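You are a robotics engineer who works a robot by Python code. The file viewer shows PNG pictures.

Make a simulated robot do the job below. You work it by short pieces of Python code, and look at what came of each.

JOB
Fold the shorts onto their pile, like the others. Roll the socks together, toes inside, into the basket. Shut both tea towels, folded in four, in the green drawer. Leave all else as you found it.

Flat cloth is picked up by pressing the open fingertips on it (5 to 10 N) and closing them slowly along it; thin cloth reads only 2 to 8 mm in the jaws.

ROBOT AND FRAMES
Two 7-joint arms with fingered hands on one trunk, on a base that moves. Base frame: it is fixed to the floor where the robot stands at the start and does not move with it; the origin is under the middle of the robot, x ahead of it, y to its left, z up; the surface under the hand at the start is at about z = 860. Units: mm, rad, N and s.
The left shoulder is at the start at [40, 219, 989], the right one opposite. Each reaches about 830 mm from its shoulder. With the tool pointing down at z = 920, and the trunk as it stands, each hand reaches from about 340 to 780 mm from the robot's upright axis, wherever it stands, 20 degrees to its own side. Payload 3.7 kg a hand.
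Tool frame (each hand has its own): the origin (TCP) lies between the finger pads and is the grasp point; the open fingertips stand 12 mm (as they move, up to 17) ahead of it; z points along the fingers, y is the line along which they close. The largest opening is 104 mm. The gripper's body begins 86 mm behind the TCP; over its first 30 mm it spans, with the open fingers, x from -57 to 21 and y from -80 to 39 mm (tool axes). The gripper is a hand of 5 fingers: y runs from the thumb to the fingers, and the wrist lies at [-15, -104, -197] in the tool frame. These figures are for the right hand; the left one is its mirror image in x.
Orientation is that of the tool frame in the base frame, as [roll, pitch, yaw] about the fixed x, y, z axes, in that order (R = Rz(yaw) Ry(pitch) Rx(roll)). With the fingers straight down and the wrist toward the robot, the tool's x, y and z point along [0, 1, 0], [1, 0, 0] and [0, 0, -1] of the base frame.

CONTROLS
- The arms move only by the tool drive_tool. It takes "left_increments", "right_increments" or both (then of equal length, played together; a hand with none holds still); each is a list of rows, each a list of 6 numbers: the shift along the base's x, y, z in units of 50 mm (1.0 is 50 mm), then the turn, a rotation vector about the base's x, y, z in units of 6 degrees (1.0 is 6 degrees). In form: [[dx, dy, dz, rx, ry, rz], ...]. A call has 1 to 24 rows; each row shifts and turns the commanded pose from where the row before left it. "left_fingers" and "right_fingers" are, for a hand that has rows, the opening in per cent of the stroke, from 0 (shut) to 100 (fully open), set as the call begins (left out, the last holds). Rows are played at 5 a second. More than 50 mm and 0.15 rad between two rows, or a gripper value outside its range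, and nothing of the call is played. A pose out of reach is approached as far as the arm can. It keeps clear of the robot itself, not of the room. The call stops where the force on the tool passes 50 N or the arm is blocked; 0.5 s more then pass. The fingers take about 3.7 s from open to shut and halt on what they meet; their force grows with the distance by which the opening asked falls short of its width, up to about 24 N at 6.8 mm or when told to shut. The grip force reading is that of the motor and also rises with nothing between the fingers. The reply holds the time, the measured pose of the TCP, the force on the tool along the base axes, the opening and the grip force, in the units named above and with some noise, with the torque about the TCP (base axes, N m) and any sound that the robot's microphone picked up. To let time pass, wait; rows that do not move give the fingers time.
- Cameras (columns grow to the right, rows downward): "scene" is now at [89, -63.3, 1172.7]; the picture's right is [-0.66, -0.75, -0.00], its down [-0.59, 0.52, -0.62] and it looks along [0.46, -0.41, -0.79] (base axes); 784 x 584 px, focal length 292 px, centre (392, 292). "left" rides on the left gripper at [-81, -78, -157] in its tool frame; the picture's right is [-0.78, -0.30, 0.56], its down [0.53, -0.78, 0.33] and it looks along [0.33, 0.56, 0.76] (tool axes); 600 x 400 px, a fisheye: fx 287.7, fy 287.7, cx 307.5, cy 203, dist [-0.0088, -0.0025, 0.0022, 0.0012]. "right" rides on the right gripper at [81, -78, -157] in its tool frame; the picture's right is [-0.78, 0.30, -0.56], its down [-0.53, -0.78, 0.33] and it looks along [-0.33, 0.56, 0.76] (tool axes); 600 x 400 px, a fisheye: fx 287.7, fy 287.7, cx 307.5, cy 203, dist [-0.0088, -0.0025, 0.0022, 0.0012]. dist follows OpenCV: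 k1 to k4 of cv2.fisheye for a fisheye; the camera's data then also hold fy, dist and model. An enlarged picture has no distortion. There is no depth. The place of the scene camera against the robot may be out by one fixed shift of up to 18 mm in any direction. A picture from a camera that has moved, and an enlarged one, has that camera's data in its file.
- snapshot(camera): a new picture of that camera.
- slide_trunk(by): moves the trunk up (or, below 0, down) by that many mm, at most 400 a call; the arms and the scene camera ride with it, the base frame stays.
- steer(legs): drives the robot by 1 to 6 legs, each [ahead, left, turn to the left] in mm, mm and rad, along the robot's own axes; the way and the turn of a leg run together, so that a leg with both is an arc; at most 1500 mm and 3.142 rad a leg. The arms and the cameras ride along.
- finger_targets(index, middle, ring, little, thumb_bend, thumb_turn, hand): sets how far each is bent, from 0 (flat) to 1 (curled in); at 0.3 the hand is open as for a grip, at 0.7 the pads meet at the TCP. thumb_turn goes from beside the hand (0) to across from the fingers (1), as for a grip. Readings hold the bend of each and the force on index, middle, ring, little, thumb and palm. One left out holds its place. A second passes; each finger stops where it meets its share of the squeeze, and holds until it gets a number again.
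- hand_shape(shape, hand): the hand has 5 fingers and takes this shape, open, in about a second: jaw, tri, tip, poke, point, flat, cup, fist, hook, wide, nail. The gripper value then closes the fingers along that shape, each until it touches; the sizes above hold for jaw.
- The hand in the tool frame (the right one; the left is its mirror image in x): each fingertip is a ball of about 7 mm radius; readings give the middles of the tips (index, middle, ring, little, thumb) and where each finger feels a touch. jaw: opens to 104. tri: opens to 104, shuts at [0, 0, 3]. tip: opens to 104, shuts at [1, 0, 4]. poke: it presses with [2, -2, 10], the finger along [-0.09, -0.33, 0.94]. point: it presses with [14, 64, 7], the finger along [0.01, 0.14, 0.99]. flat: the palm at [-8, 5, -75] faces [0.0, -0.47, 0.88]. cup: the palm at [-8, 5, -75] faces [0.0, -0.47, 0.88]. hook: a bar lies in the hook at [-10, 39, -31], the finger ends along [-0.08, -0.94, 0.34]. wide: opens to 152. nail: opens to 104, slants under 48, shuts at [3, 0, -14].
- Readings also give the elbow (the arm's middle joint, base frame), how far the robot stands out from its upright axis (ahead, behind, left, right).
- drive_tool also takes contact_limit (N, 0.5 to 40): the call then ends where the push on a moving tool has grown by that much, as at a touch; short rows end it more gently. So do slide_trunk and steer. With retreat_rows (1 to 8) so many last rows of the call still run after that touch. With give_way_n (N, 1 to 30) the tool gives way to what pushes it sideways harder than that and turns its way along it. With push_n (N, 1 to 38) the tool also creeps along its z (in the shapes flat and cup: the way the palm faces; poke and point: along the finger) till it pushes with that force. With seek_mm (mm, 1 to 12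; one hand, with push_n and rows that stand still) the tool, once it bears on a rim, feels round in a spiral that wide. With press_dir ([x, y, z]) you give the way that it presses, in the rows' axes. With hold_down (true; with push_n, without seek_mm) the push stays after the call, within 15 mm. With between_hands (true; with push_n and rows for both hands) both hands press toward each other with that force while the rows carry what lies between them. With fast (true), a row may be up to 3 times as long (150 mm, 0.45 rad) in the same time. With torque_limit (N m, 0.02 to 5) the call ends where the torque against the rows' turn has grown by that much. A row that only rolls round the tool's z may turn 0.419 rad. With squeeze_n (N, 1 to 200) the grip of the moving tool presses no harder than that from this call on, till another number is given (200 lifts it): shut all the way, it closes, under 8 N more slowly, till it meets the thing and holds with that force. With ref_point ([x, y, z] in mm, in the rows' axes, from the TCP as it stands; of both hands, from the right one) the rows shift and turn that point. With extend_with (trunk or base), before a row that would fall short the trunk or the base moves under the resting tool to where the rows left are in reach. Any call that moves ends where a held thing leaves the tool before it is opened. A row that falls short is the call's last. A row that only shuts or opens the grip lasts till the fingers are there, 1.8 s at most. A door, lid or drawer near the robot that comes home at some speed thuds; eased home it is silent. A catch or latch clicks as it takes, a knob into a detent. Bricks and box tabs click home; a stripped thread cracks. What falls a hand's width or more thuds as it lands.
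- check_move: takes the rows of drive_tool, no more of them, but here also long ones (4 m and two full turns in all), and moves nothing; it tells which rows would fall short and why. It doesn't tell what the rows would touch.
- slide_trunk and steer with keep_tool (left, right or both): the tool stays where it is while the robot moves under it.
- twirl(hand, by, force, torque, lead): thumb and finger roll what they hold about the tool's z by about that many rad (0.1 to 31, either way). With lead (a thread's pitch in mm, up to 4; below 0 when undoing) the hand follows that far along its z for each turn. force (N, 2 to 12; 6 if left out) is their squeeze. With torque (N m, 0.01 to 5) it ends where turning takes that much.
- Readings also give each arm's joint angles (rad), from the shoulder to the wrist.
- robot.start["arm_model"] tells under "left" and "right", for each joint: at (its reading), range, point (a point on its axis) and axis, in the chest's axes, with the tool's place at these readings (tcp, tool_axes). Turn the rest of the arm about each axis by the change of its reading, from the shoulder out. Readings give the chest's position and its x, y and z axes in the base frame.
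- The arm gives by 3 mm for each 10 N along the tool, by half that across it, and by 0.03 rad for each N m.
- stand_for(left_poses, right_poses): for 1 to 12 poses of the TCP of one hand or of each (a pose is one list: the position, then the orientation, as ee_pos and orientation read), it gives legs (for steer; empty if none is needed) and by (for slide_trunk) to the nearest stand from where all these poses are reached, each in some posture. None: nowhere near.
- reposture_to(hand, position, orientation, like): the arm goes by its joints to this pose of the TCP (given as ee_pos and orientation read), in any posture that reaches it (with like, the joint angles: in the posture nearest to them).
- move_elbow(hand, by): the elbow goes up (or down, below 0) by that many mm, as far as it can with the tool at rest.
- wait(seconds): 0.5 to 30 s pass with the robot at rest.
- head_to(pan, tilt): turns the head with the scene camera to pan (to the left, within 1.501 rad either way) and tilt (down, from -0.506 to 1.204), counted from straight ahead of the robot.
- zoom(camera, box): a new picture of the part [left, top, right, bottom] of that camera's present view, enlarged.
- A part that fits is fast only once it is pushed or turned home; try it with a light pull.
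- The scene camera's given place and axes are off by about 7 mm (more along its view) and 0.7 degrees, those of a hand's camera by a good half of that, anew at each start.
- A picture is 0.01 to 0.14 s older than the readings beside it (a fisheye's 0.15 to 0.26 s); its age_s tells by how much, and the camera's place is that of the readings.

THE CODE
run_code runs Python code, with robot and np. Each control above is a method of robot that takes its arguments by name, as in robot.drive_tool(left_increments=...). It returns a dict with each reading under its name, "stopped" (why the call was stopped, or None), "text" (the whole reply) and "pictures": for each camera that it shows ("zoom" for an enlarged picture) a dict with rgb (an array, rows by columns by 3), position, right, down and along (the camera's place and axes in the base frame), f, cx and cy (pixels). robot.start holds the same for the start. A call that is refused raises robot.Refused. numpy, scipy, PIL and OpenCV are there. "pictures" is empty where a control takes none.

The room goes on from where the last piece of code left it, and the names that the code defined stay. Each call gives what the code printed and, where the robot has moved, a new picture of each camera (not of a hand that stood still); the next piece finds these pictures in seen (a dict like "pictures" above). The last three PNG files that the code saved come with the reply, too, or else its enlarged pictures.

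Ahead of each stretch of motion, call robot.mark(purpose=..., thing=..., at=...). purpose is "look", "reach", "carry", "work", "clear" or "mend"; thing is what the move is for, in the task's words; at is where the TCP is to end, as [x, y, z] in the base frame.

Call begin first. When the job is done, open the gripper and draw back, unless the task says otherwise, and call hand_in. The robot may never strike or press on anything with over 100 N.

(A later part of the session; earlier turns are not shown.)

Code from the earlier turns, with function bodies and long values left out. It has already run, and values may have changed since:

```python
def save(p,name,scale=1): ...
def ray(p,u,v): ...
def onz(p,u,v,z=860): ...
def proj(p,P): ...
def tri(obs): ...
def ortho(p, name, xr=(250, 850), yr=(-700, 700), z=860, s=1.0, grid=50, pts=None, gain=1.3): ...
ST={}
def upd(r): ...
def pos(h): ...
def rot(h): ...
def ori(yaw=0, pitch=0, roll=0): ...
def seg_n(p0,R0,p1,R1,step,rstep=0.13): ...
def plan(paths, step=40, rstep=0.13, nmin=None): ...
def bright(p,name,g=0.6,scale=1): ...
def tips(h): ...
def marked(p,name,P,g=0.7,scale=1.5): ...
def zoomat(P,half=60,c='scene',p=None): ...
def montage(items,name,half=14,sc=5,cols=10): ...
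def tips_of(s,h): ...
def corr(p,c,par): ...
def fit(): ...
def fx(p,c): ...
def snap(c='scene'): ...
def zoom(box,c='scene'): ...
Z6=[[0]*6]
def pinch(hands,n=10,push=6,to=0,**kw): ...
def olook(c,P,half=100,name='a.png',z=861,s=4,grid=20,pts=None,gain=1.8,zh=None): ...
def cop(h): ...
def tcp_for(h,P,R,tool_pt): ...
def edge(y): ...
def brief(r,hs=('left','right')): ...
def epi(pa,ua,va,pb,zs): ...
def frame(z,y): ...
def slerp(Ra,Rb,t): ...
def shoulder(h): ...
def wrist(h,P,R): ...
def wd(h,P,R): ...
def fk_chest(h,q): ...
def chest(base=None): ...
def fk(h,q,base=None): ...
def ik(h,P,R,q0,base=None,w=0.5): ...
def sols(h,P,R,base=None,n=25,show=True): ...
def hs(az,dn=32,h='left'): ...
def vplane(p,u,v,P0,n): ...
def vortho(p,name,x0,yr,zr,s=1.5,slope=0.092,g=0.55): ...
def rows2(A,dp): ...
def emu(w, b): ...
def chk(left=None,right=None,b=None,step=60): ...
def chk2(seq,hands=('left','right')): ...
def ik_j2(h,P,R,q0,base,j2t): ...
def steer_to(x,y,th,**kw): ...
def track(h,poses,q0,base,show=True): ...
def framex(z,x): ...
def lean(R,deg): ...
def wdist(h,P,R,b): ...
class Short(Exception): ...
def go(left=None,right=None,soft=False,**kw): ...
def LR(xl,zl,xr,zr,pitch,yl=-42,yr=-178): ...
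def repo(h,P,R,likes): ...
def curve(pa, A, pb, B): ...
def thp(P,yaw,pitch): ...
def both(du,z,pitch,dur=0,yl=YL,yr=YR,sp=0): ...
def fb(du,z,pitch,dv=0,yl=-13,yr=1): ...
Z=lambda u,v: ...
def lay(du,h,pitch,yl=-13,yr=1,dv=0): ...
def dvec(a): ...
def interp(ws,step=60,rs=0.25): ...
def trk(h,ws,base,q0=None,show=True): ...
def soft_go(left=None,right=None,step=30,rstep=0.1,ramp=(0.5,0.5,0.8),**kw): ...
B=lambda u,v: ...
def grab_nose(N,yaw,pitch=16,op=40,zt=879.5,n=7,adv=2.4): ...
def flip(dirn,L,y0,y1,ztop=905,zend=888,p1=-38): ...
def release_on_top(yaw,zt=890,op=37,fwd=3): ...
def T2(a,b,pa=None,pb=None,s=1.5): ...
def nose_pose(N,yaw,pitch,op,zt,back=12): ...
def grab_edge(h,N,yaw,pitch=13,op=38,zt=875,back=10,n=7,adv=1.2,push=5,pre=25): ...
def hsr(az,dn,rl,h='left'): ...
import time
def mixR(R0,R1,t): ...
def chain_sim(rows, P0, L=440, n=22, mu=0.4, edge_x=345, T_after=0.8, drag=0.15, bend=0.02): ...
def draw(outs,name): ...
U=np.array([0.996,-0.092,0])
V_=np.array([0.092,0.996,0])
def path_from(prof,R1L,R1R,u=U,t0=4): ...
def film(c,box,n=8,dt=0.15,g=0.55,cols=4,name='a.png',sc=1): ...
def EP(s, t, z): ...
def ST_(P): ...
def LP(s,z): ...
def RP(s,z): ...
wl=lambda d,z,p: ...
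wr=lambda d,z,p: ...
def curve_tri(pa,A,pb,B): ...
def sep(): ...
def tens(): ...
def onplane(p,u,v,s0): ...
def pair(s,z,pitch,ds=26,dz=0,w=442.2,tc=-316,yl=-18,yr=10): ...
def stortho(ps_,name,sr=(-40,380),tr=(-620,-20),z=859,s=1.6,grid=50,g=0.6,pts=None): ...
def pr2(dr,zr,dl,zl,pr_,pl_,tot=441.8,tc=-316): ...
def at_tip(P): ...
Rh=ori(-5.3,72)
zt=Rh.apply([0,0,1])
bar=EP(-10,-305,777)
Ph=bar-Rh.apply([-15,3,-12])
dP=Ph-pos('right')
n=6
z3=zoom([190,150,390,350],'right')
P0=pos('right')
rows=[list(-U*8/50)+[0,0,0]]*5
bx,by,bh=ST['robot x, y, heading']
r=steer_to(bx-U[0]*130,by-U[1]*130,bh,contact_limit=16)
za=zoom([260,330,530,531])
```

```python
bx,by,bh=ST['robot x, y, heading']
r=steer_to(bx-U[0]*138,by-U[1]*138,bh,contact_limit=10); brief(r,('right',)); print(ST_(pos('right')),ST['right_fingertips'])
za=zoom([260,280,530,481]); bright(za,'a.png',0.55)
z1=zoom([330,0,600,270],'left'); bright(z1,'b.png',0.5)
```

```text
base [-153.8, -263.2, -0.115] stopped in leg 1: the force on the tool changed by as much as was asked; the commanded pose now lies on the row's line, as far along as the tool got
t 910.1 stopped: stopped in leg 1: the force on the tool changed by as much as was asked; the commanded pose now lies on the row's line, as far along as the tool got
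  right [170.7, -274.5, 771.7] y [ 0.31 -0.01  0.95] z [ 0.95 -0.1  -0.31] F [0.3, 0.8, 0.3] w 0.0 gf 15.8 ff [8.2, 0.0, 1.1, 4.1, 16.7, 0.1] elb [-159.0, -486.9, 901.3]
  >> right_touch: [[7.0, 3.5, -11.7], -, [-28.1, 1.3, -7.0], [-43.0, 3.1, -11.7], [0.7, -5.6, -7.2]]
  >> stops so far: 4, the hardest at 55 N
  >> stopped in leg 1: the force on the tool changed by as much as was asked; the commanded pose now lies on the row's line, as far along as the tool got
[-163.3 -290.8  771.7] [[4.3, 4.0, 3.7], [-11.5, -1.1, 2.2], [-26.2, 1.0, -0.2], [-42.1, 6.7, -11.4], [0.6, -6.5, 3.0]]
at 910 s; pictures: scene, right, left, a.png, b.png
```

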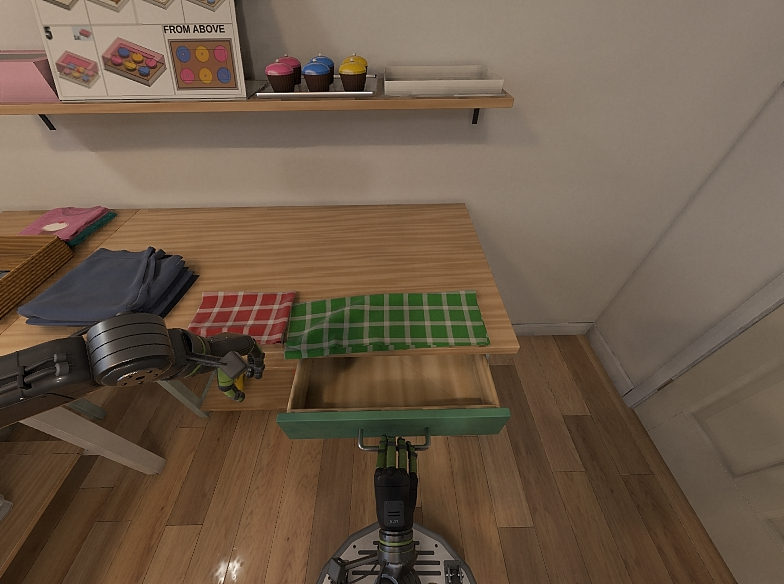

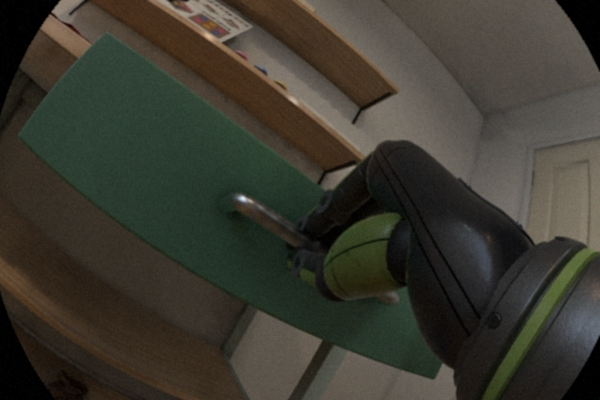

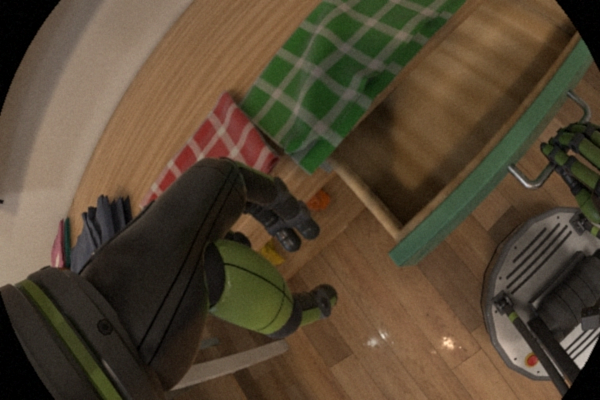

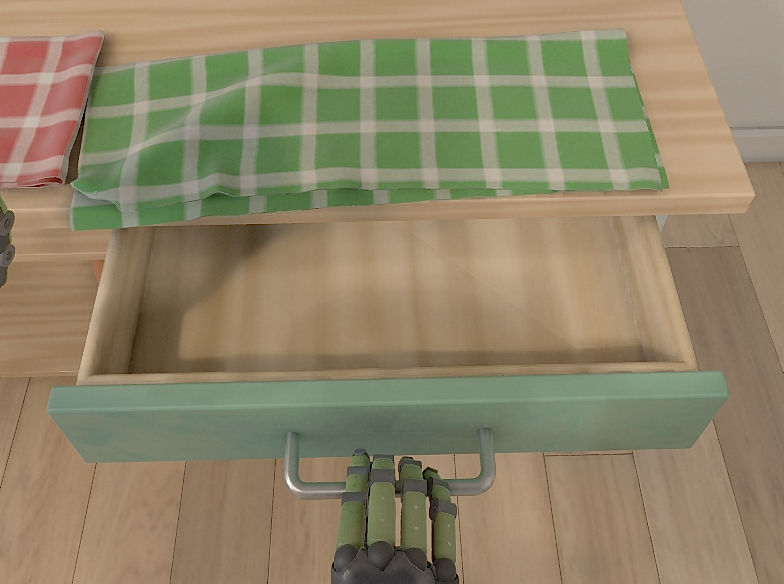

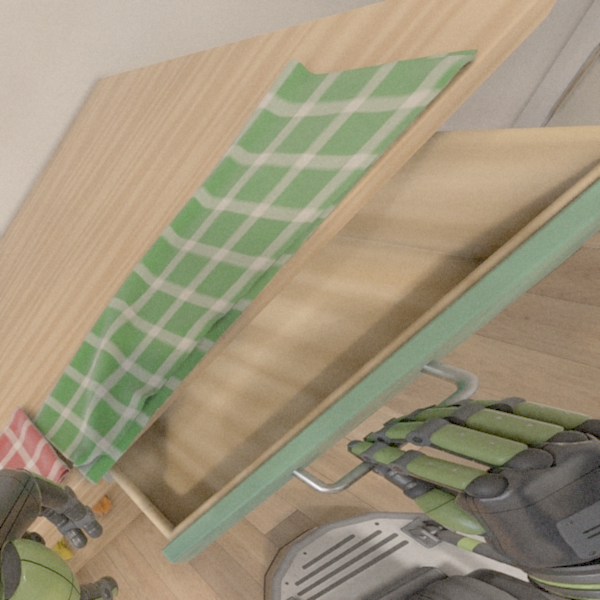

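```python
bx,by,bh=ST['robot x, y, heading']
r=steer_to(bx-U[0]*138,by-U[1]*138,-0.113,contact_limit=26); brief(r,('right',)); print(ST_(pos('right')),ST['right_fingertips'])
za=zoom([260,280,530,481]); bright(za,'a.png',0.55)
z1=zoom([330,0,600,270],'left'); bright(z1,'b.png',0.5)
```

```text
base [-289.0, -244.3, -0.116] None
t 913.3 stopped: None
  right [40.3, -262.6, 772.4] y [ 0.31 -0.    0.95] z [ 0.95 -0.1  -0.31] F [12.8, 0.5, 2.1] w 0.0 gf 16.1 ff [12.2, 0.1, 2.2, 7.7, 17.4, 0.0] elb [-293.0, -475.0, 900.9]
  >> right_touch: [[5.0, 4.1, -11.0], -, [-28.6, 0.8, -6.1], [-43.9, 1.6, -10.2], [0.2, -7.5, -7.1]]
  >> stops so far: 4, the hardest at 55 N
[-294.3 -291.   772.4] [[5.2, 4.6, 5.2], [-11.5, -1.1, 2.2], [-28.5, 1.9, 0.0], [-44.3, 6.6, -12.3], [-0.4, -8.6, 2.9]]
at 913 s; pictures: scene, right, left, a.png, b.png
```

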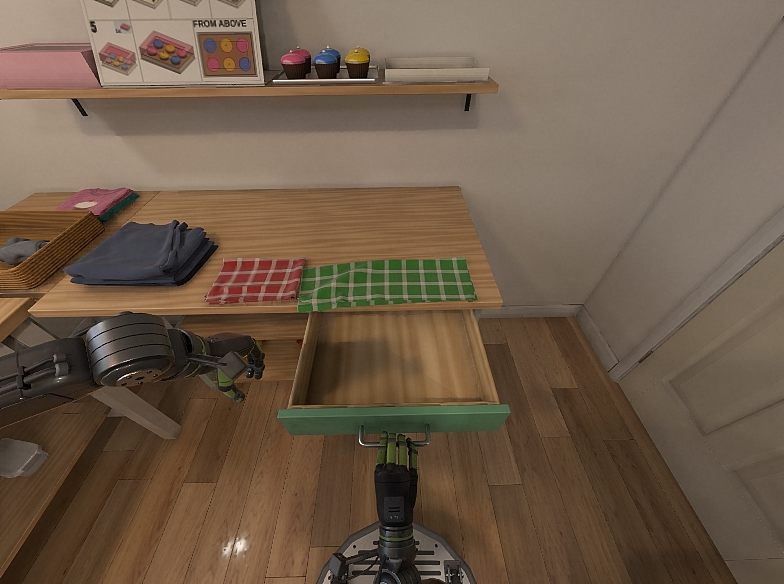

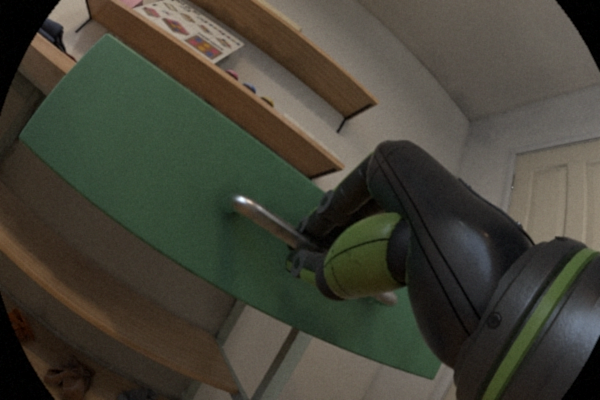

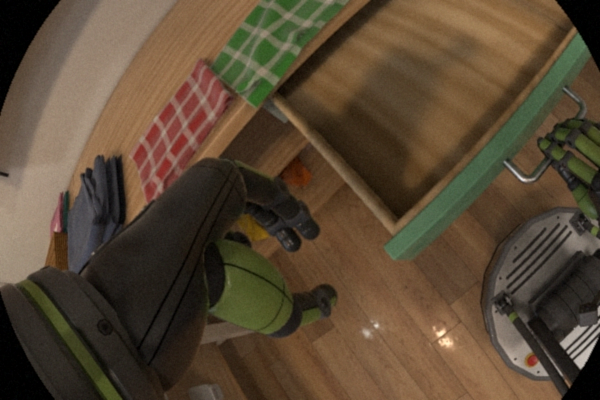

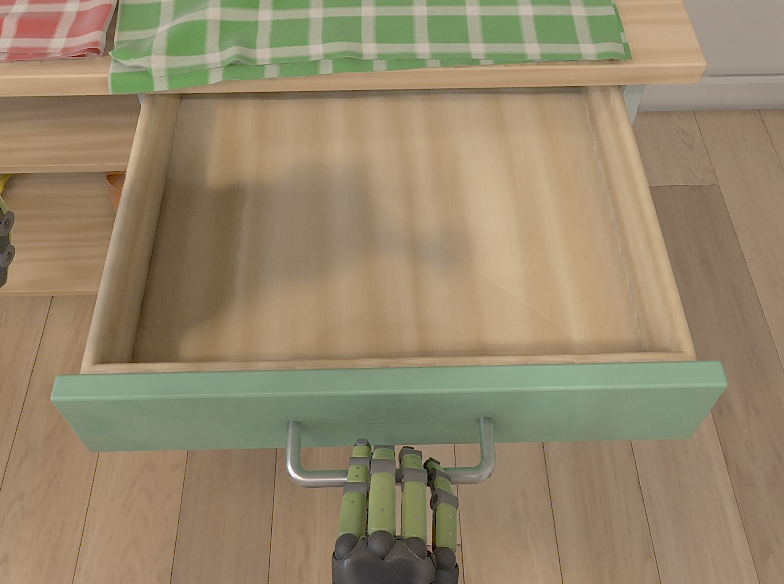

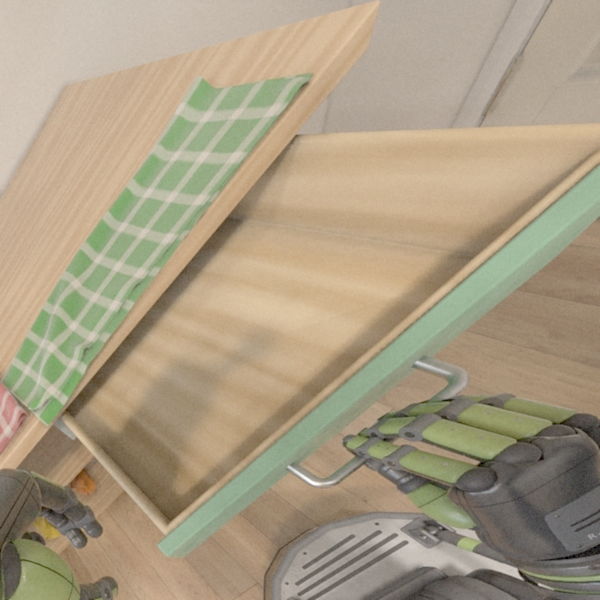

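```python
def line_tri(pa,a1,a2,pb,b1,b2):
    nb=np.cross(ray(pb,*b1),ray(pb,*b2)); ob=np.array(pb['position']); oa=np.array(pa['position']); out=[]
    for a in (a1,a2):
        d_=ray(pa,*a); out.append(ST_(oa+d_*((ob-oa)@nb)/(d_@nb)))
    return out
print('floor right edge',line_tri(za,(590,130),(645,345),z1,(240,218),(490,262)))
print('right wall top',line_tri(za,(622,90),(693,352),z1,(300,137),(598,126)))
print('left wall top',line_tri(za,(147,100),(87,362),z1,(66,414),(162,523)))
print('front panel corner top-left-front',[ST_(tri([(za,52,398),(z1,172,556)])[0])],tri([(za,52,398),(z1,172,556)])[1])
print('panel back-left',[ST_(tri([(za,57,376),(z1,160,543)])[0])],tri([(za,57,376),(z1,160,543)])[1])
print('inner front-left top',[ST_(tri([(za,97,364),(z1,168,522)])[0])],tri([(za,97,364),(z1,168,522)])[1])
ps=snap(); stortho([ps,za],'a.png',sr=(-330,200),tr=(-620,-20),z=815,s=1.4); stortho([ps,za],'b.png',sr=(-330,200),tr=(-620,-20),z=738,s=1.4)
```

```text
floor right edge [array([  27. , -516.2,  734.4]), array([-193.7, -521.3,  728.3])]
right wall top [array([  13.2, -530.5,  812.5]), array([-238.5, -526.5,  817.1])]
left wall top [array([ -7.8, -97. , 837.3]), array([-240.6,  -93.4,  829. ])]
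front panel corner top-left-front [array([-272.4,  -80.8,  845.8])] [0.8 0.8]
panel back-left [array([-253.9,  -78.2,  838.3])] [0.1 0.1]
inner front-left top [array([-238.4,  -98.3,  821.1])] [0.5 0.5]
at 913 s; pictures: a.png, b.png
```

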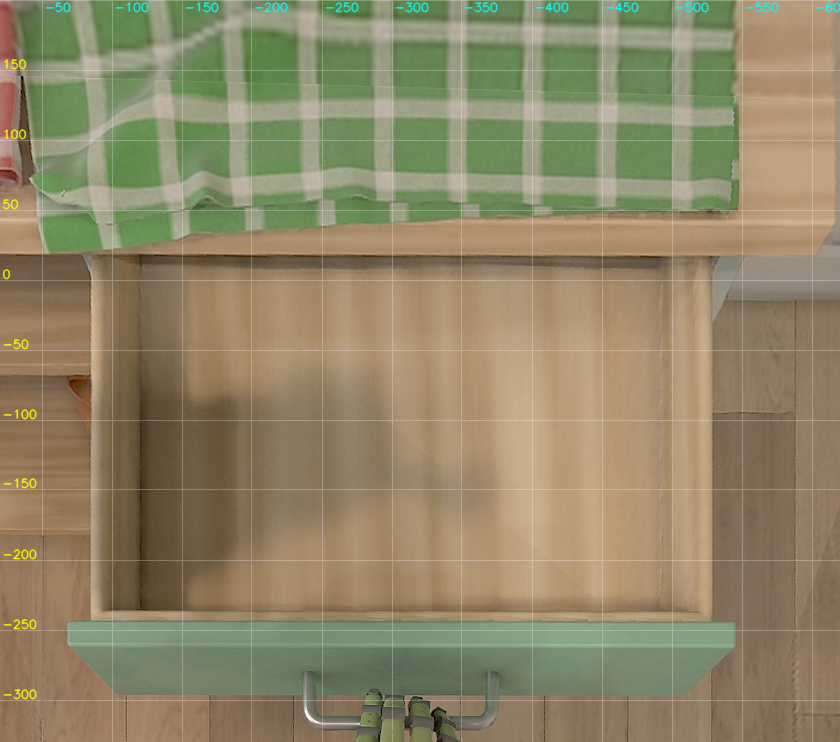

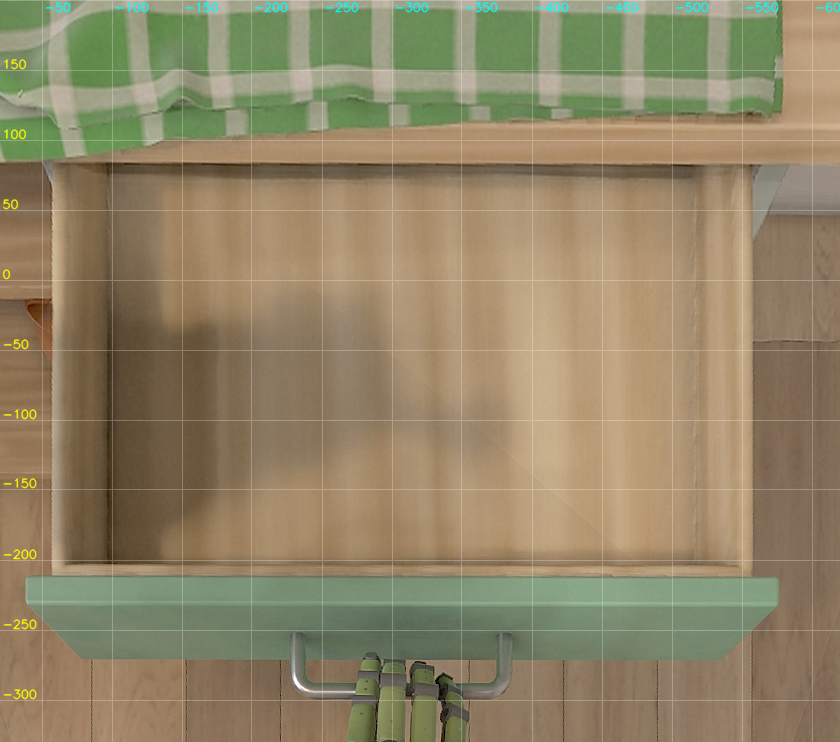

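```python
az=-5.3
RLv=ori(az-90,0); RRv=ori(az+90,0)
print(np.array(ps['position'])-np.r_[ST['robot x, y, heading'][:2],0],ST_(list(ST['robot x, y, heading'][:2])+[0]))
GL=EP(150,-291,872); GR=EP(34,-291,872)
qL=trk('left',[(pos('left'),rot('left'))],tuple(ST['robot x, y, heading'])+(1217,),show=False)
for s_,t_,h_ in [(-440,-310,-0.113),(-440,-350,-0.2),(-450,-340,-0.28)]:
    B=EP(s_,t_,0); bb=(B[0],B[1],h_,1217); print(s_,t_,h_)
    trk('left',[(GL+[0,0,60],RLv),(GL,RLv),(GL+V_*200+[0,0,220],RLv)],bb,q0=[1.2,0.5,-1.2,1.2,1.9,-1.2,-0.6])
    trk('right',[(GR+[0,0,60],RRv),(GR,RRv),(GR+V_*200+[0,0,220],RRv)],bb,q0=[1.2,0.8,-1.2,1.6,1.9,-1.2,-0.6])
```

```text
[ 128.27089412  -11.47321875 1418.31683848] [-623.9 -303.     0. ]
-440 -310 -0.113
l [ 483. -304.  932.] [ 1.27  0.22 -1.19  0.82  1.71 -1.26 -1.1 ] err 0 marg 0.62 elb [ 263.  -38. 1131.]
l [ 483. -304.  872.] [ 1.17  0.15 -1.13  0.69  1.64 -1.22 -1.22] err 0 marg 0.55 elb [ 254.  -56. 1103.]
l [ 501. -104. 1092.] [ 1.57  0.58 -1.25  0.83  1.97 -1.62 -1.24] err 0 marg 0.39 elb [ 249.   73. 1224.]
r [ 367. -293.  932.] [ 1.19  0.37 -1.3   1.46  1.58 -1.12 -0.64] err 0 marg 0.78 elb [ 178. -618. 1112.]
r [ 367. -293.  872.] [ 1.07  0.34 -1.28  1.38  1.5  -1.07 -0.73] err 0 marg 0.75 elb [ 166. -607. 1076.]
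r [ 385.  -94. 1092.] [ 1.62 -0.23 -1.36  0.9   1.78 -1.18 -0.5 ] err 0 marg 0.17 elb [ 221. -433. 1237.]
-440 -350 -0.2
l [ 483. -304.  932.] [ 1.22  0.47 -1.16  1.02  1.72 -1.27 -1.05] err 0 marg 0.74 elb [ 269.  -30. 1124.]
l [ 483. -304.  872.] [ 1.11  0.41 -1.1   0.92  1.66 -1.22 -1.16] err 0 marg 0.78 elb [ 260.  -45. 1092.]
l [ 501. -104. 1092.] [ 1.57  0.79 -1.27  0.91  2.01 -1.64 -1.27] err 0 marg 0.36 elb [ 247.   62. 1223.]
r [ 367. -293.  932.] [ 1.23  0.15 -1.35  1.29  1.58 -1.1  -0.66] err 0 marg 0.55 elb [ 174. -615. 1118.]
r [ 367. -293.  872.] [ 1.11  0.12 -1.34  1.2   1.51 -1.06 -0.76] err 0 marg 0.52 elb [ 163. -603. 1082.]
r [ 385.  -94. 1092.] [ 1.73 -0.4  -1.57  0.75  2.06 -1.02 -0.6 ] err 25 marg 0.0 elb [ 189. -445. 1262.]
-450 -340 -0.28
l [ 483. -304.  932.] [ 1.2   0.56 -1.13  1.07  1.72 -1.25 -1.02] err 0 marg 0.76 elb [ 275.  -22. 1123.]
l [ 483. -304.  872.] [ 1.08  0.5  -1.07  0.98  1.65 -1.21 -1.12] err 0 marg 0.8 elb [ 265.  -36. 1091.]
l [ 501. -104. 1092.] [ 1.56  0.9  -1.26  0.97  2.01 -1.63 -1.23] err 0 marg 0.38 elb [ 250.   72. 1221.]
r [ 367. -293.  932.] [ 1.25  0.04 -1.35  1.15  1.64 -1.13 -0.78] err 0 marg 0.44 elb [ 152. -593. 1123.]
r [ 367. -293.  872.] [ 1.14  0.   -1.35  1.05  1.58 -1.08 -0.88] err 0 marg 0.41 elb [ 142. -580. 1089.]
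r [ 385.  -94. 1092.] [ 1.72 -0.4  -1.57  0.81  2.07 -0.96 -0.63] err 47 marg 0.0 elb [ 168. -457. 1260.]
at 913 s; pictures: none, as the robot has not moved
```

```python
b=tuple(ST['robot x, y, heading'])+(ST['chest position'][2],)
P0=pos('right'); R0=rot('right')
sh=EP(-430,-300,0)-np.r_[b[:2],0]; print(sh)
HLp=GL-sh+[0,0,70]; HRp=GR-sh+[0,0,70]
WR=[(P0-zt*26,R0),(P0-zt*34+[0,0,45],ori(-2,62)),(EP(-315,-310,895),ori(8,36)),(EP(-240,-320,945),ori(35,10)),(HRp,RRv)]
L0=rot('left'); PL=pos('left')
WL=[(PL+(HLp-PL)*t+[0,0,18*np.sin(np.pi*t)],mixR(L0,RLv,t)) for t in (0.03,0.12,0.35,0.68,1)]
print(ST_(PL),ST_(HLp),ST_(HRp))
trk('right',[(P0,R0)]+WR,b); trk('left',[(PL,L0)]+WL,b)
rows=plan({'left':WL,'right':WR},40,0.14,None); c=robot.check_move(left_increments=rows['left'],right_increments=rows['right']); print(len(rows['right']),c['text'][:500])
```

```text
[193.12 -14.94   0.  ]
[-249.8  -46.6  933.8] [ -43.7 -294.   942. ] [-159.7 -294.   942. ]
r [  40. -263.  772.] [-0.01  0.11 -1.3   1.14 -1.99 -1.49  2.15] err 0 marg 0.51 elb [-274. -481.  901.]
r [  16. -260.  780.] [-0.05  0.14 -1.33  1.21 -2.01 -1.51  2.11] err 0 marg 0.5 elb [-289. -488.  902.]
r [   8. -260.  828.] [-0.12  0.28 -1.3   1.66 -1.85 -1.29  1.85] err 0 marg 0.68 elb [-315. -530.  910.]
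r [  18. -280.  895.] [-0.12  0.41 -1.13  2.31 -0.98 -1.1   1.03] err 0 marg 0.2 elb [-316. -572.  923.]
r [  92. -297.  945.] [ 0.75  0.6  -1.08  2.29  0.51 -1.28  0.66] err 0 marg 0.11 elb [-103. -650. 1026.]
r [ 174. -278.  942.] [ 1.17  0.41 -1.25  1.53  1.55 -1.16 -0.61] err 0 marg 0.37 elb [ -11. -604. 1109.]
l [107. -23. 934.] [ 1.06  1.32 -1.3   2.31  0.97 -1.19  0.91] err 0 marg 0.2 elb [-102.  261. 1174.]
l [112. -31. 936.] [ 1.03  1.29 -1.25  2.3   0.98 -1.19  0.86] err 0 marg 0.22 elb [ -96.  258. 1168.]
l [129. -55. 941.] [ 1.06  1.21 -1.24  2.23  1.04 -1.18  0.73] err 0 marg 0.28 elb [ -75.  246. 1160.]
l [ 171. -116.  953.] [ 1.16  1.   -1.26  2.03  1.2  -1.12  0.38] err 0 marg 0.37 elb [ -22.  207. 1147.]
l [ 231. -204.  955.] [ 1.2   0.67 -1.23  1.6   1.46 -1.11 -0.26] err 0 marg 0.68 elb [  41.  123. 1130.]
l [ 290. -289.  942.] [ 1.26  0.24 -1.17  0.91  1.67 -1.27 -1.02] err 0 marg 0.64 elb [  81.   -8. 1130.]
19 every row is in reach
left fingertips at the last pose, as now bent (base frame): [[281.0, -313.0, 938.0], [298.0, -315.0, 938.0], [314.0, -278.0, 997.0], [325.0, -279.0, 1001.0], [291.0, -267.0, 939.0]]
right fingertips at the last pose, as now bent (base frame): [[170.0, -273.0, 937.0], [185.0, -280.0, 940.0], [202.0, -278.0, 942.0], [219.0, -276.0, 954.0], [173.0, -286.0, 939.0]]
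at 913 s; pictures: scene
```

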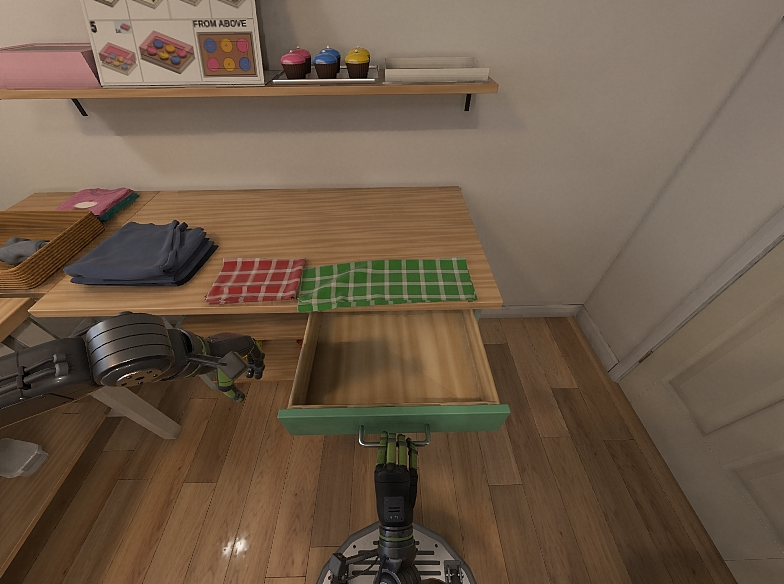

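```python
robot.mark(purpose='clear',thing='green drawer handle',at=(P0-zt*30).round().tolist())
r=upd(robot.drive_tool(right_increments=[list(U*1.5/50)+[0,0,0]]*2+Z6*4,right_fingers=28,squeeze_n=200)); print(ST['right_ft_force'],ST['right_grip_width'],r['stopped'])
if ST['right_grip_width']>20:
    go(right=WR[:1],step=13,quiet=True); print(ST['right_ft_force'])
    robot.mark(purpose='reach',thing='green tea towel, middle of the strip',at=GR.round().tolist())
    go(left=WL[1:],right=WR[1:],lf=52,rf=52,step=35,rstep=0.125)
    print(ST['right_joint angles'],ST['left_joint angles'],ST['left_fingertips'])
```

```text
[0.7, 0.0, 0.2] 30.1 None
[0.4, -0.2, -0.2]
t 920.2 stopped: None
  left [289.3, -290.0, 942.1] y [-0.09 -1.    0.  ] z [-0. -0. -1.] F [0.1, 0.4, -0.4] w 53.7 gf 0.0 ff [0.0, 0.1, 0.1, 0.1, 0.0, 0.0] elb [82.0, -3.0, 1139.1]
  right [174.8, -278.3, 941.8] y [0.1 1.  0. ] z [-0.  0. -1.] F [0.1, 0.6, 0.5] w 53.0 gf 0.1 ff [0.1, 0.0, 0.1, 0.0, 0.1, 0.1] elb [-32.8, -557.0, 1030.9]
  >> stops so far: 4, the hardest at 55 N
[0.881, 0.236, -0.792, 1.543, 1.222, -1.497, -0.654] [1.295, 0.265, -1.257, 0.942, 1.752, -1.223, -1.011] [[-5.7, 34.1, 4.1], [10.1, 34.2, 4.1], [27.9, 33.1, 0.9], [42.3, 37.7, -12.1], [0.8, -35.3, 3.4]]
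at 920 s; pictures: scene, right, left
```

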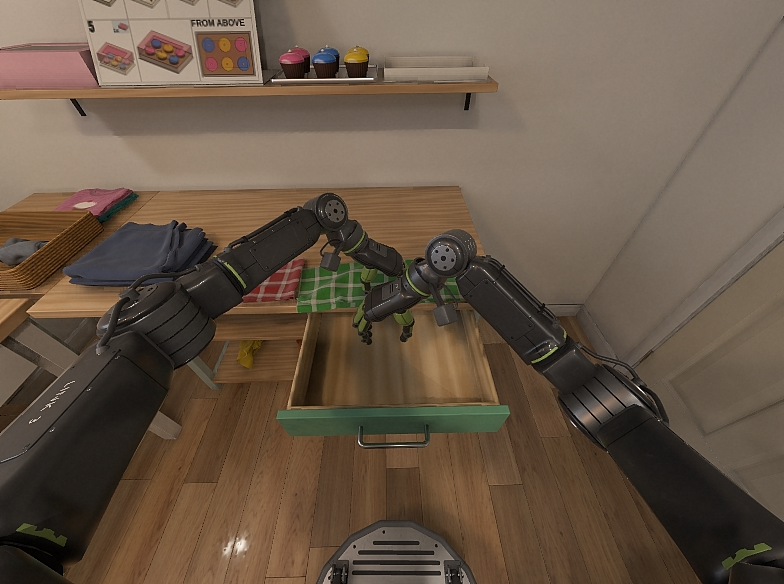

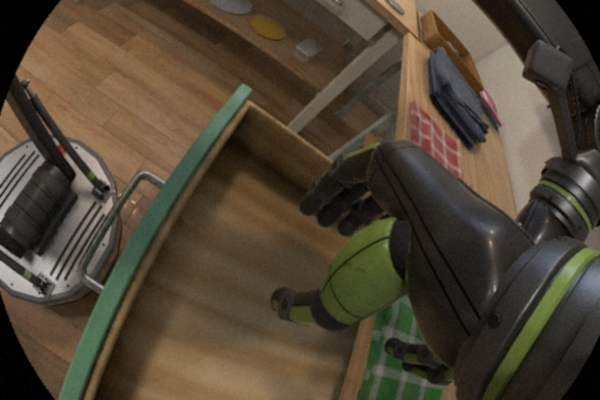

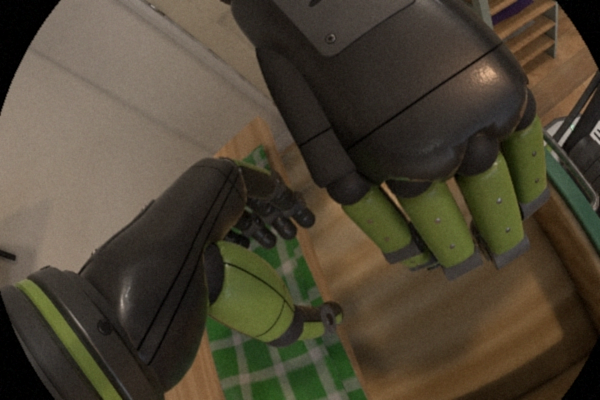

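```python
B=EP(-432,-299,0)
r=steer_to(B[0],B[1],-0.114); brief(r); print(ST_(pos('left')),ST_(pos('right')))
ps=snap(); zc=zoom([240,290,560,528]); 
stortho([ps,zc],'a.png',sr=(-60,240),z=862,pts=list(tips('left'))+list(tips('right')))
pr=snap('right'); pl=snap('left')
stortho([pr],'b.png',sr=(-60,240),tr=(-450,-130),z=862,s=2.4,pts=list(tips('left'))+list(tips('right')),g=0.5)
stortho([pl],'c.png',sr=(-60,240),tr=(-450,-130),z=862,s=2.4,pts=list(tips('left'))+list(tips('right')),g=0.5)
```

```text
base [-101.5, -261.3, -0.11] None
t 922.6 stopped: None
  left [479.4, -303.2, 941.6] y [-0.09 -1.    0.  ] z [-0. -0. -1.] F [0.1, 0.1, -0.3] w 53.7 gf 0.1 ff [0.0, 0.0, 0.0, 0.1, 0.1, 0.0] elb [271.1, -15.9, 1139.0]
  right [364.5, -291.6, 942.0] y [0.1 1.  0. ] z [-0.  0. -1.] F [0.1, 0.5, 0.2] w 53.0 gf 0.0 ff [0.1, 0.1, 0.0, 0.0, 0.0, 0.1] elb [155.8, -569.7, 1031.0]
  >> stops so far: 4, the hardest at 55 N
[ 146.8 -291.   941.6] [  31.3 -290.   942. ]
at 923 s; pictures: scene, right, left, a.png, b.png, c.png
```

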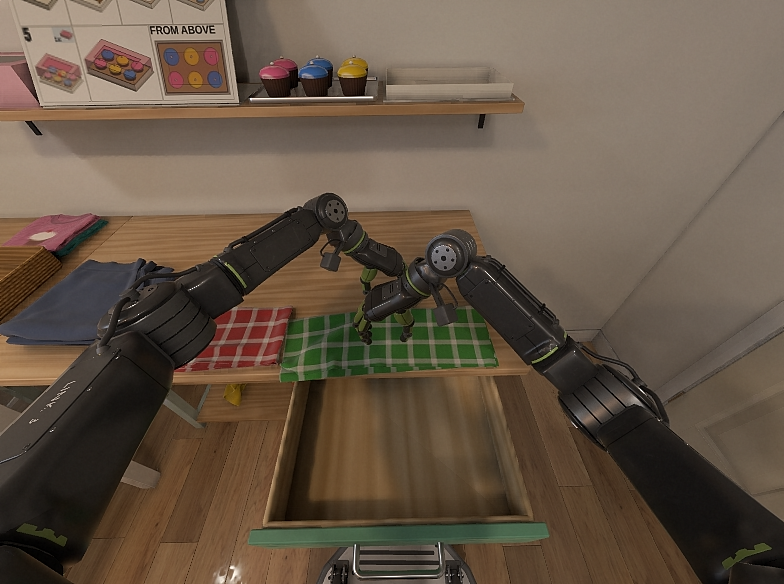

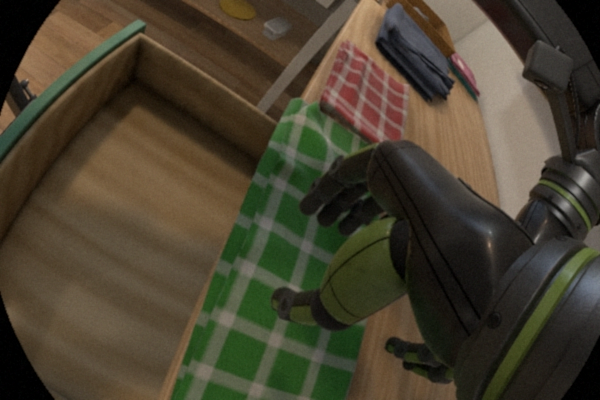

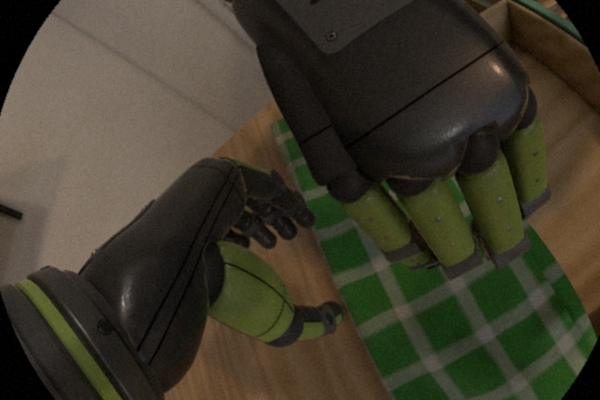

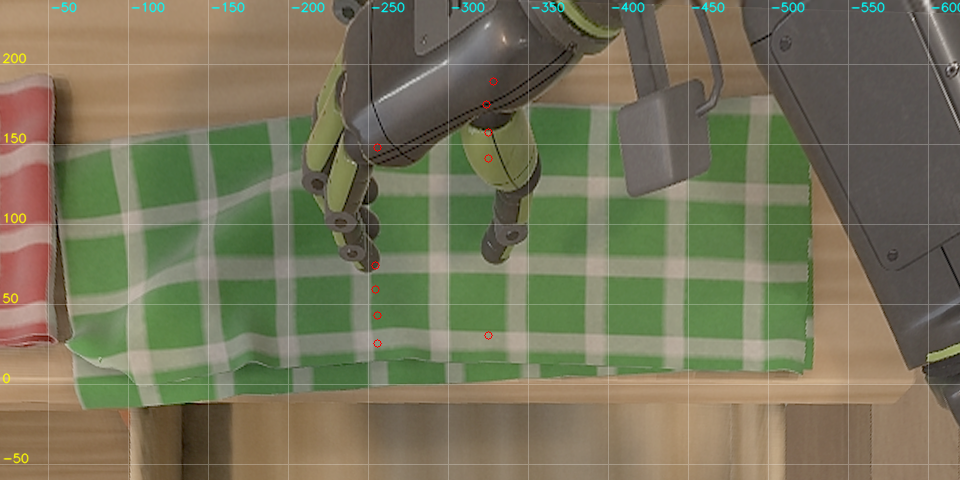

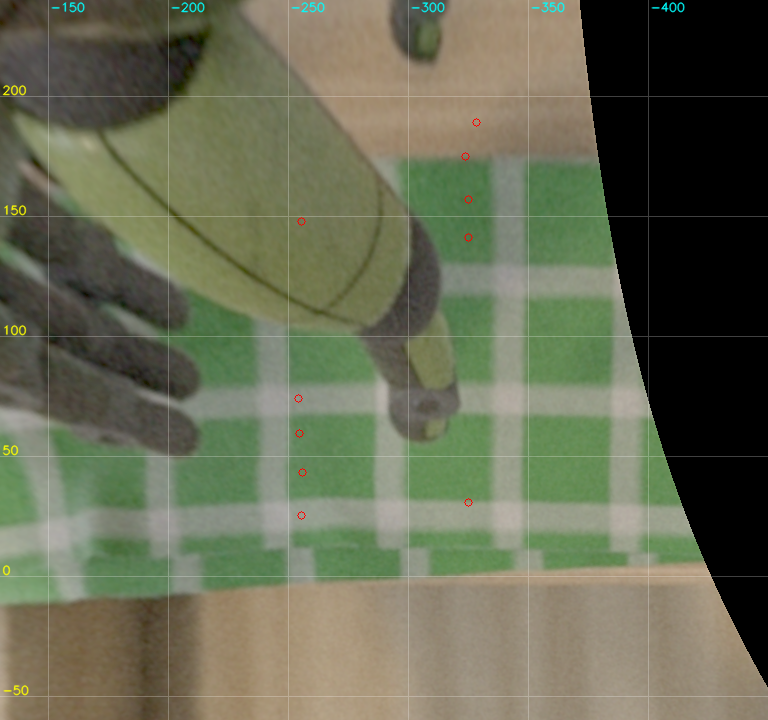

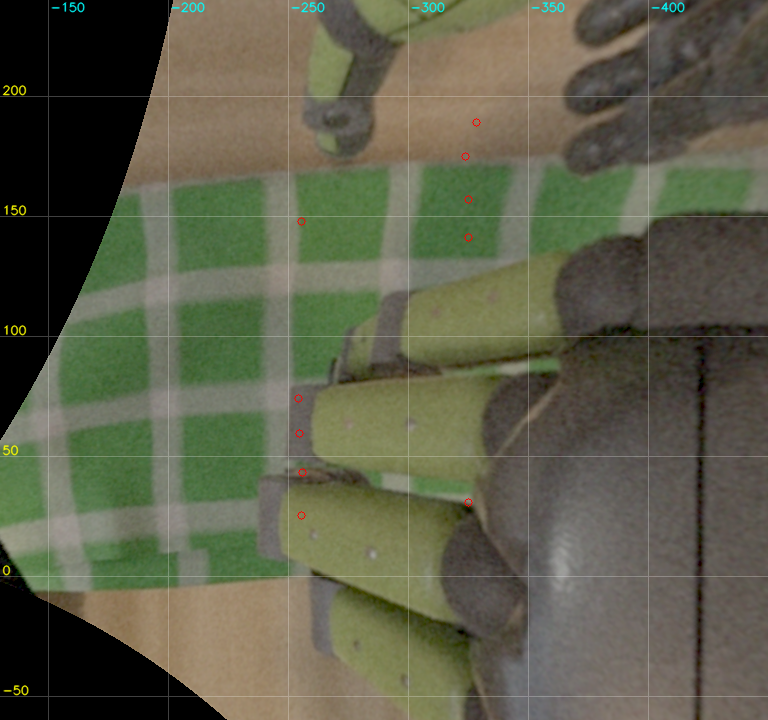

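```python
GL=EP(147,-291,878); GR=EP(32,-291,878)
robot.mark(purpose='reach',thing='green tea towel, middle of the strip',at=GR.round().tolist())
go(left=[(GL+[0,0,14],RLv),(GL,RLv)],right=[(GR+[0,0,14],RRv),(GR,RRv)],step=18,quiet=True)
robot.mark(purpose='work',thing='pinch the green tea towel',at=GR.round().tolist())
r=upd(robot.drive_tool(left_increments=Z6*5,right_increments=Z6*5,push_n=7)); brief(r)
r=pinch(['left','right'],n=13,push=7); print(ST['left_fingertips'],ST['right_fingertips'])
z3=zoom([170,140,400,370],'right'); bright(z3,'a.png',0.5)
z1=zoom([220,150,450,380],'left'); bright(z1,'b.png',0.5)
zc=zoom([260,290,530,491]); bright(zc,'c.png',0.55)
```

```text
t 926.1 stopped: None
  left [479.5, -304.1, 870.3] y [-0.09 -1.    0.  ] z [-0. -0. -1.] F [-0.8, 1.2, 7.7] w 53.9 gf 0.0 ff [0.0, 0.0, 0.0, 0.1, 0.1, 0.0] elb [261.9, -36.0, 1106.1]
  right [364.6, -291.1, 871.8] y [0.09 1.   0.  ] z [ 0.01  0.   -1.  ] F [-0.7, -0.4, 7.8] w 53.7 gf 0.0 ff [0.0, 0.0, 0.0, 0.1, 0.0, 0.1] elb [136.0, -567.1, 1007.1]
  >> left_mean force: [-0.15, 0.68, 3.4]
  >> right_mean force: [-0.03, 0.22, 3.77]
  >> stops so far: 4, the hardest at 55 N
t 931.3 stopped: None
  left [479.5, -303.8, 871.1] y [-0.09 -1.    0.  ] z [-0. -0. -1.] F [-1.4, 1.3, 6.1] w 0.0 gf 23.7 ff [0.0, 0.0, 0.0, 0.1, 0.0, 0.0] elb [261.9, -36.0, 1106.1]
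  right [365.5, -291.8, 872.5] y [0.09 1.   0.  ] z [ 0.01  0.   -1.  ] F [1.7, -0.7, 7.5] w 0.0 gf 23.6 ff [0.0, 0.0, 0.0, 0.1, 0.0, 0.1] elb [137.0, -567.0, 1007.0]
  >> left_mean force: [-1.23, 1.7, 7.01]
  >> right_mean force: [1.49, -0.47, 7.07]
  >> stops so far: 4, the hardest at 55 N
[[-6.3, 4.0, 3.9], [11.9, 4.5, 4.6], [28.5, -0.2, -0.5], [43.1, 2.1, -11.9], [1.5, -10.9, 3.9]] [[6.3, 2.5, 3.7], [-11.1, 1.8, 4.1], [-27.8, 1.3, 1.0], [-42.1, 2.2, -11.9], [0.7, -11.9, 2.4]]
at 931 s; pictures: scene, right, left, a.png, b.png, c.png
```

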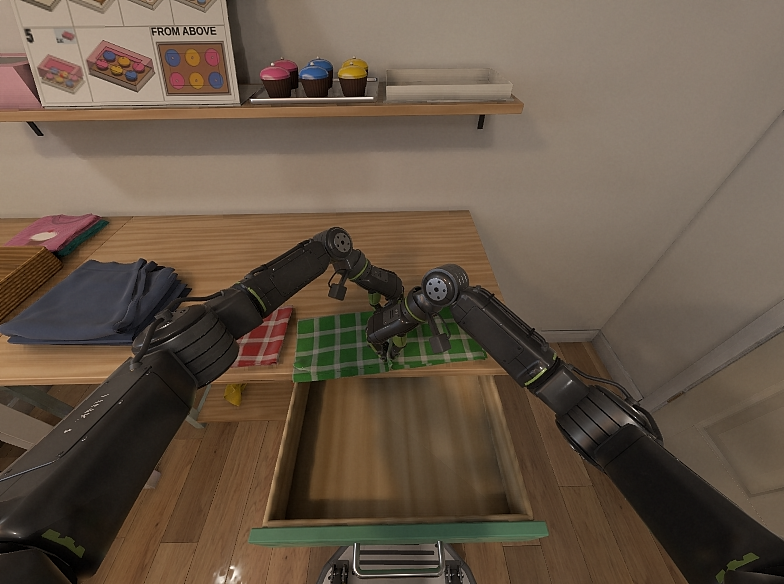

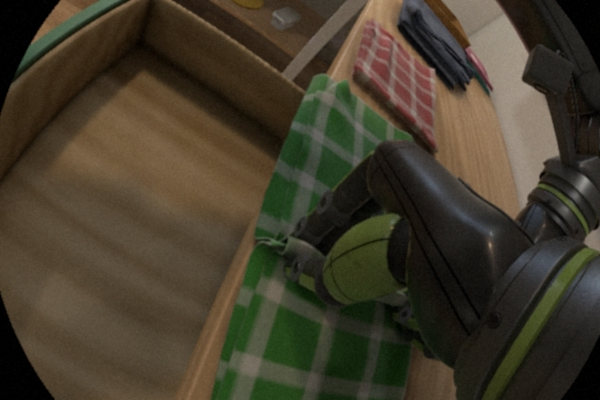

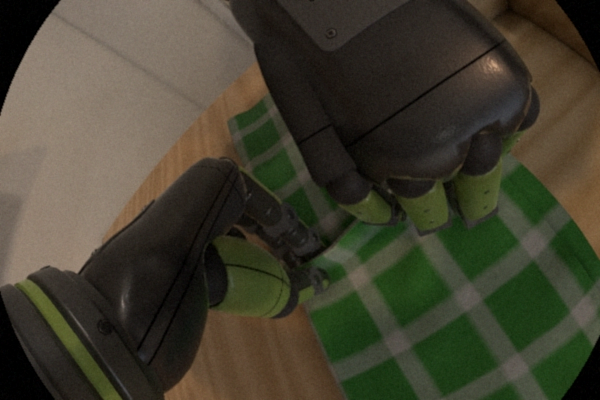

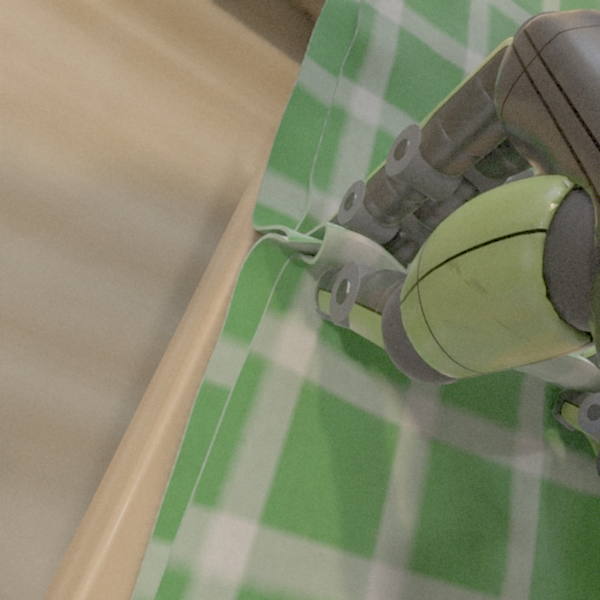

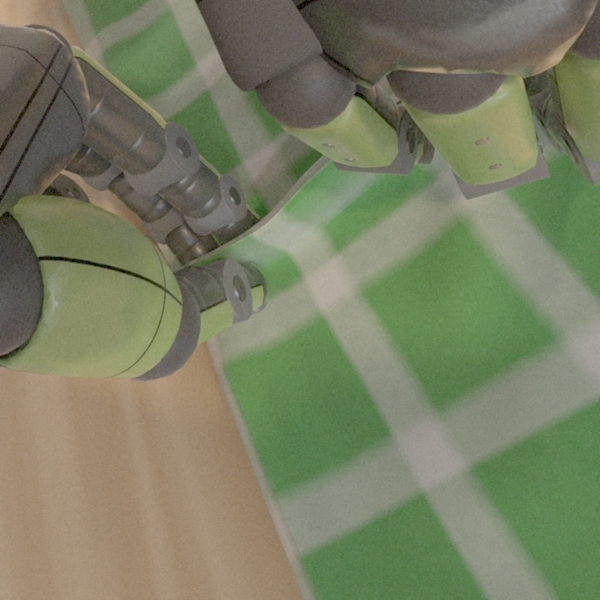

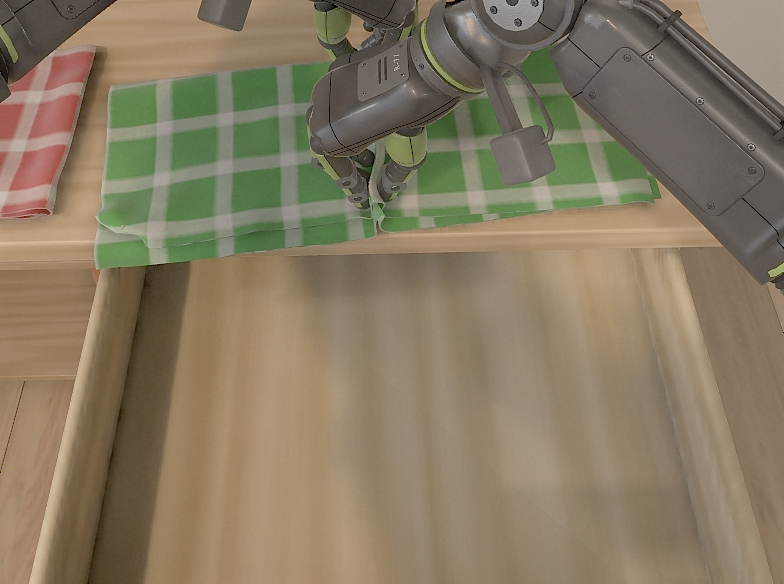

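```python
def duo(s,t,z,lean=0,gap=114.0):
    # s of the near (right) grip; lean>0: both hand bodies lean to the right
    return (EP(s+gap,t,z),ori(az-90,-lean)),(EP(s,t,z),ori(az+90,lean))
robot.mark(purpose='work',thing='fold the green tea towel a second time',at=EP(32,-245,1120).round().tolist())
PW=[duo(32.5,-291,885),duo(32.5,-284,930),duo(32.5,-268,1010),duo(32.5,-252,1080),duo(32.5,-245,1120)]
go(left=[p[0] for p in PW],right=[p[1] for p in PW],step=14)
time.sleep(1.5)
z3=zoom([100,120,400,400],'right'); bright(z3,'a.png',0.5)
z1=zoom([220,120,520,400],'left'); bright(z1,'b.png',0.5)
zc=zoom([240,220,510,421]); bright(zc,'c.png',0.55)
```

```text
t 936.4 stopped: None
  left [482.3, -257.4, 1116.3] y [-0.09 -1.    0.  ] z [-0. -0. -1.] F [-0.3, 0.2, -0.5] w 0.0 gf 24.0 ff [0.1, 0.0, 0.0, 0.0, 0.0, 0.1] elb [278.0, 8.8, 1221.1]
  right [368.9, -246.9, 1116.6] y [ 0.1  1.  -0. ] z [-0. -0. -1.] F [0.4, 0.7, 0.3] w 0.0 gf 23.8 ff [0.0, 0.0, 0.0, 0.0, 0.1, 0.0] elb [219.8, -547.8, 1156.9]
  >> stops so far: 4, the hardest at 55 N
at 938 s; pictures: scene, right, left, a.png, b.png, c.png
```

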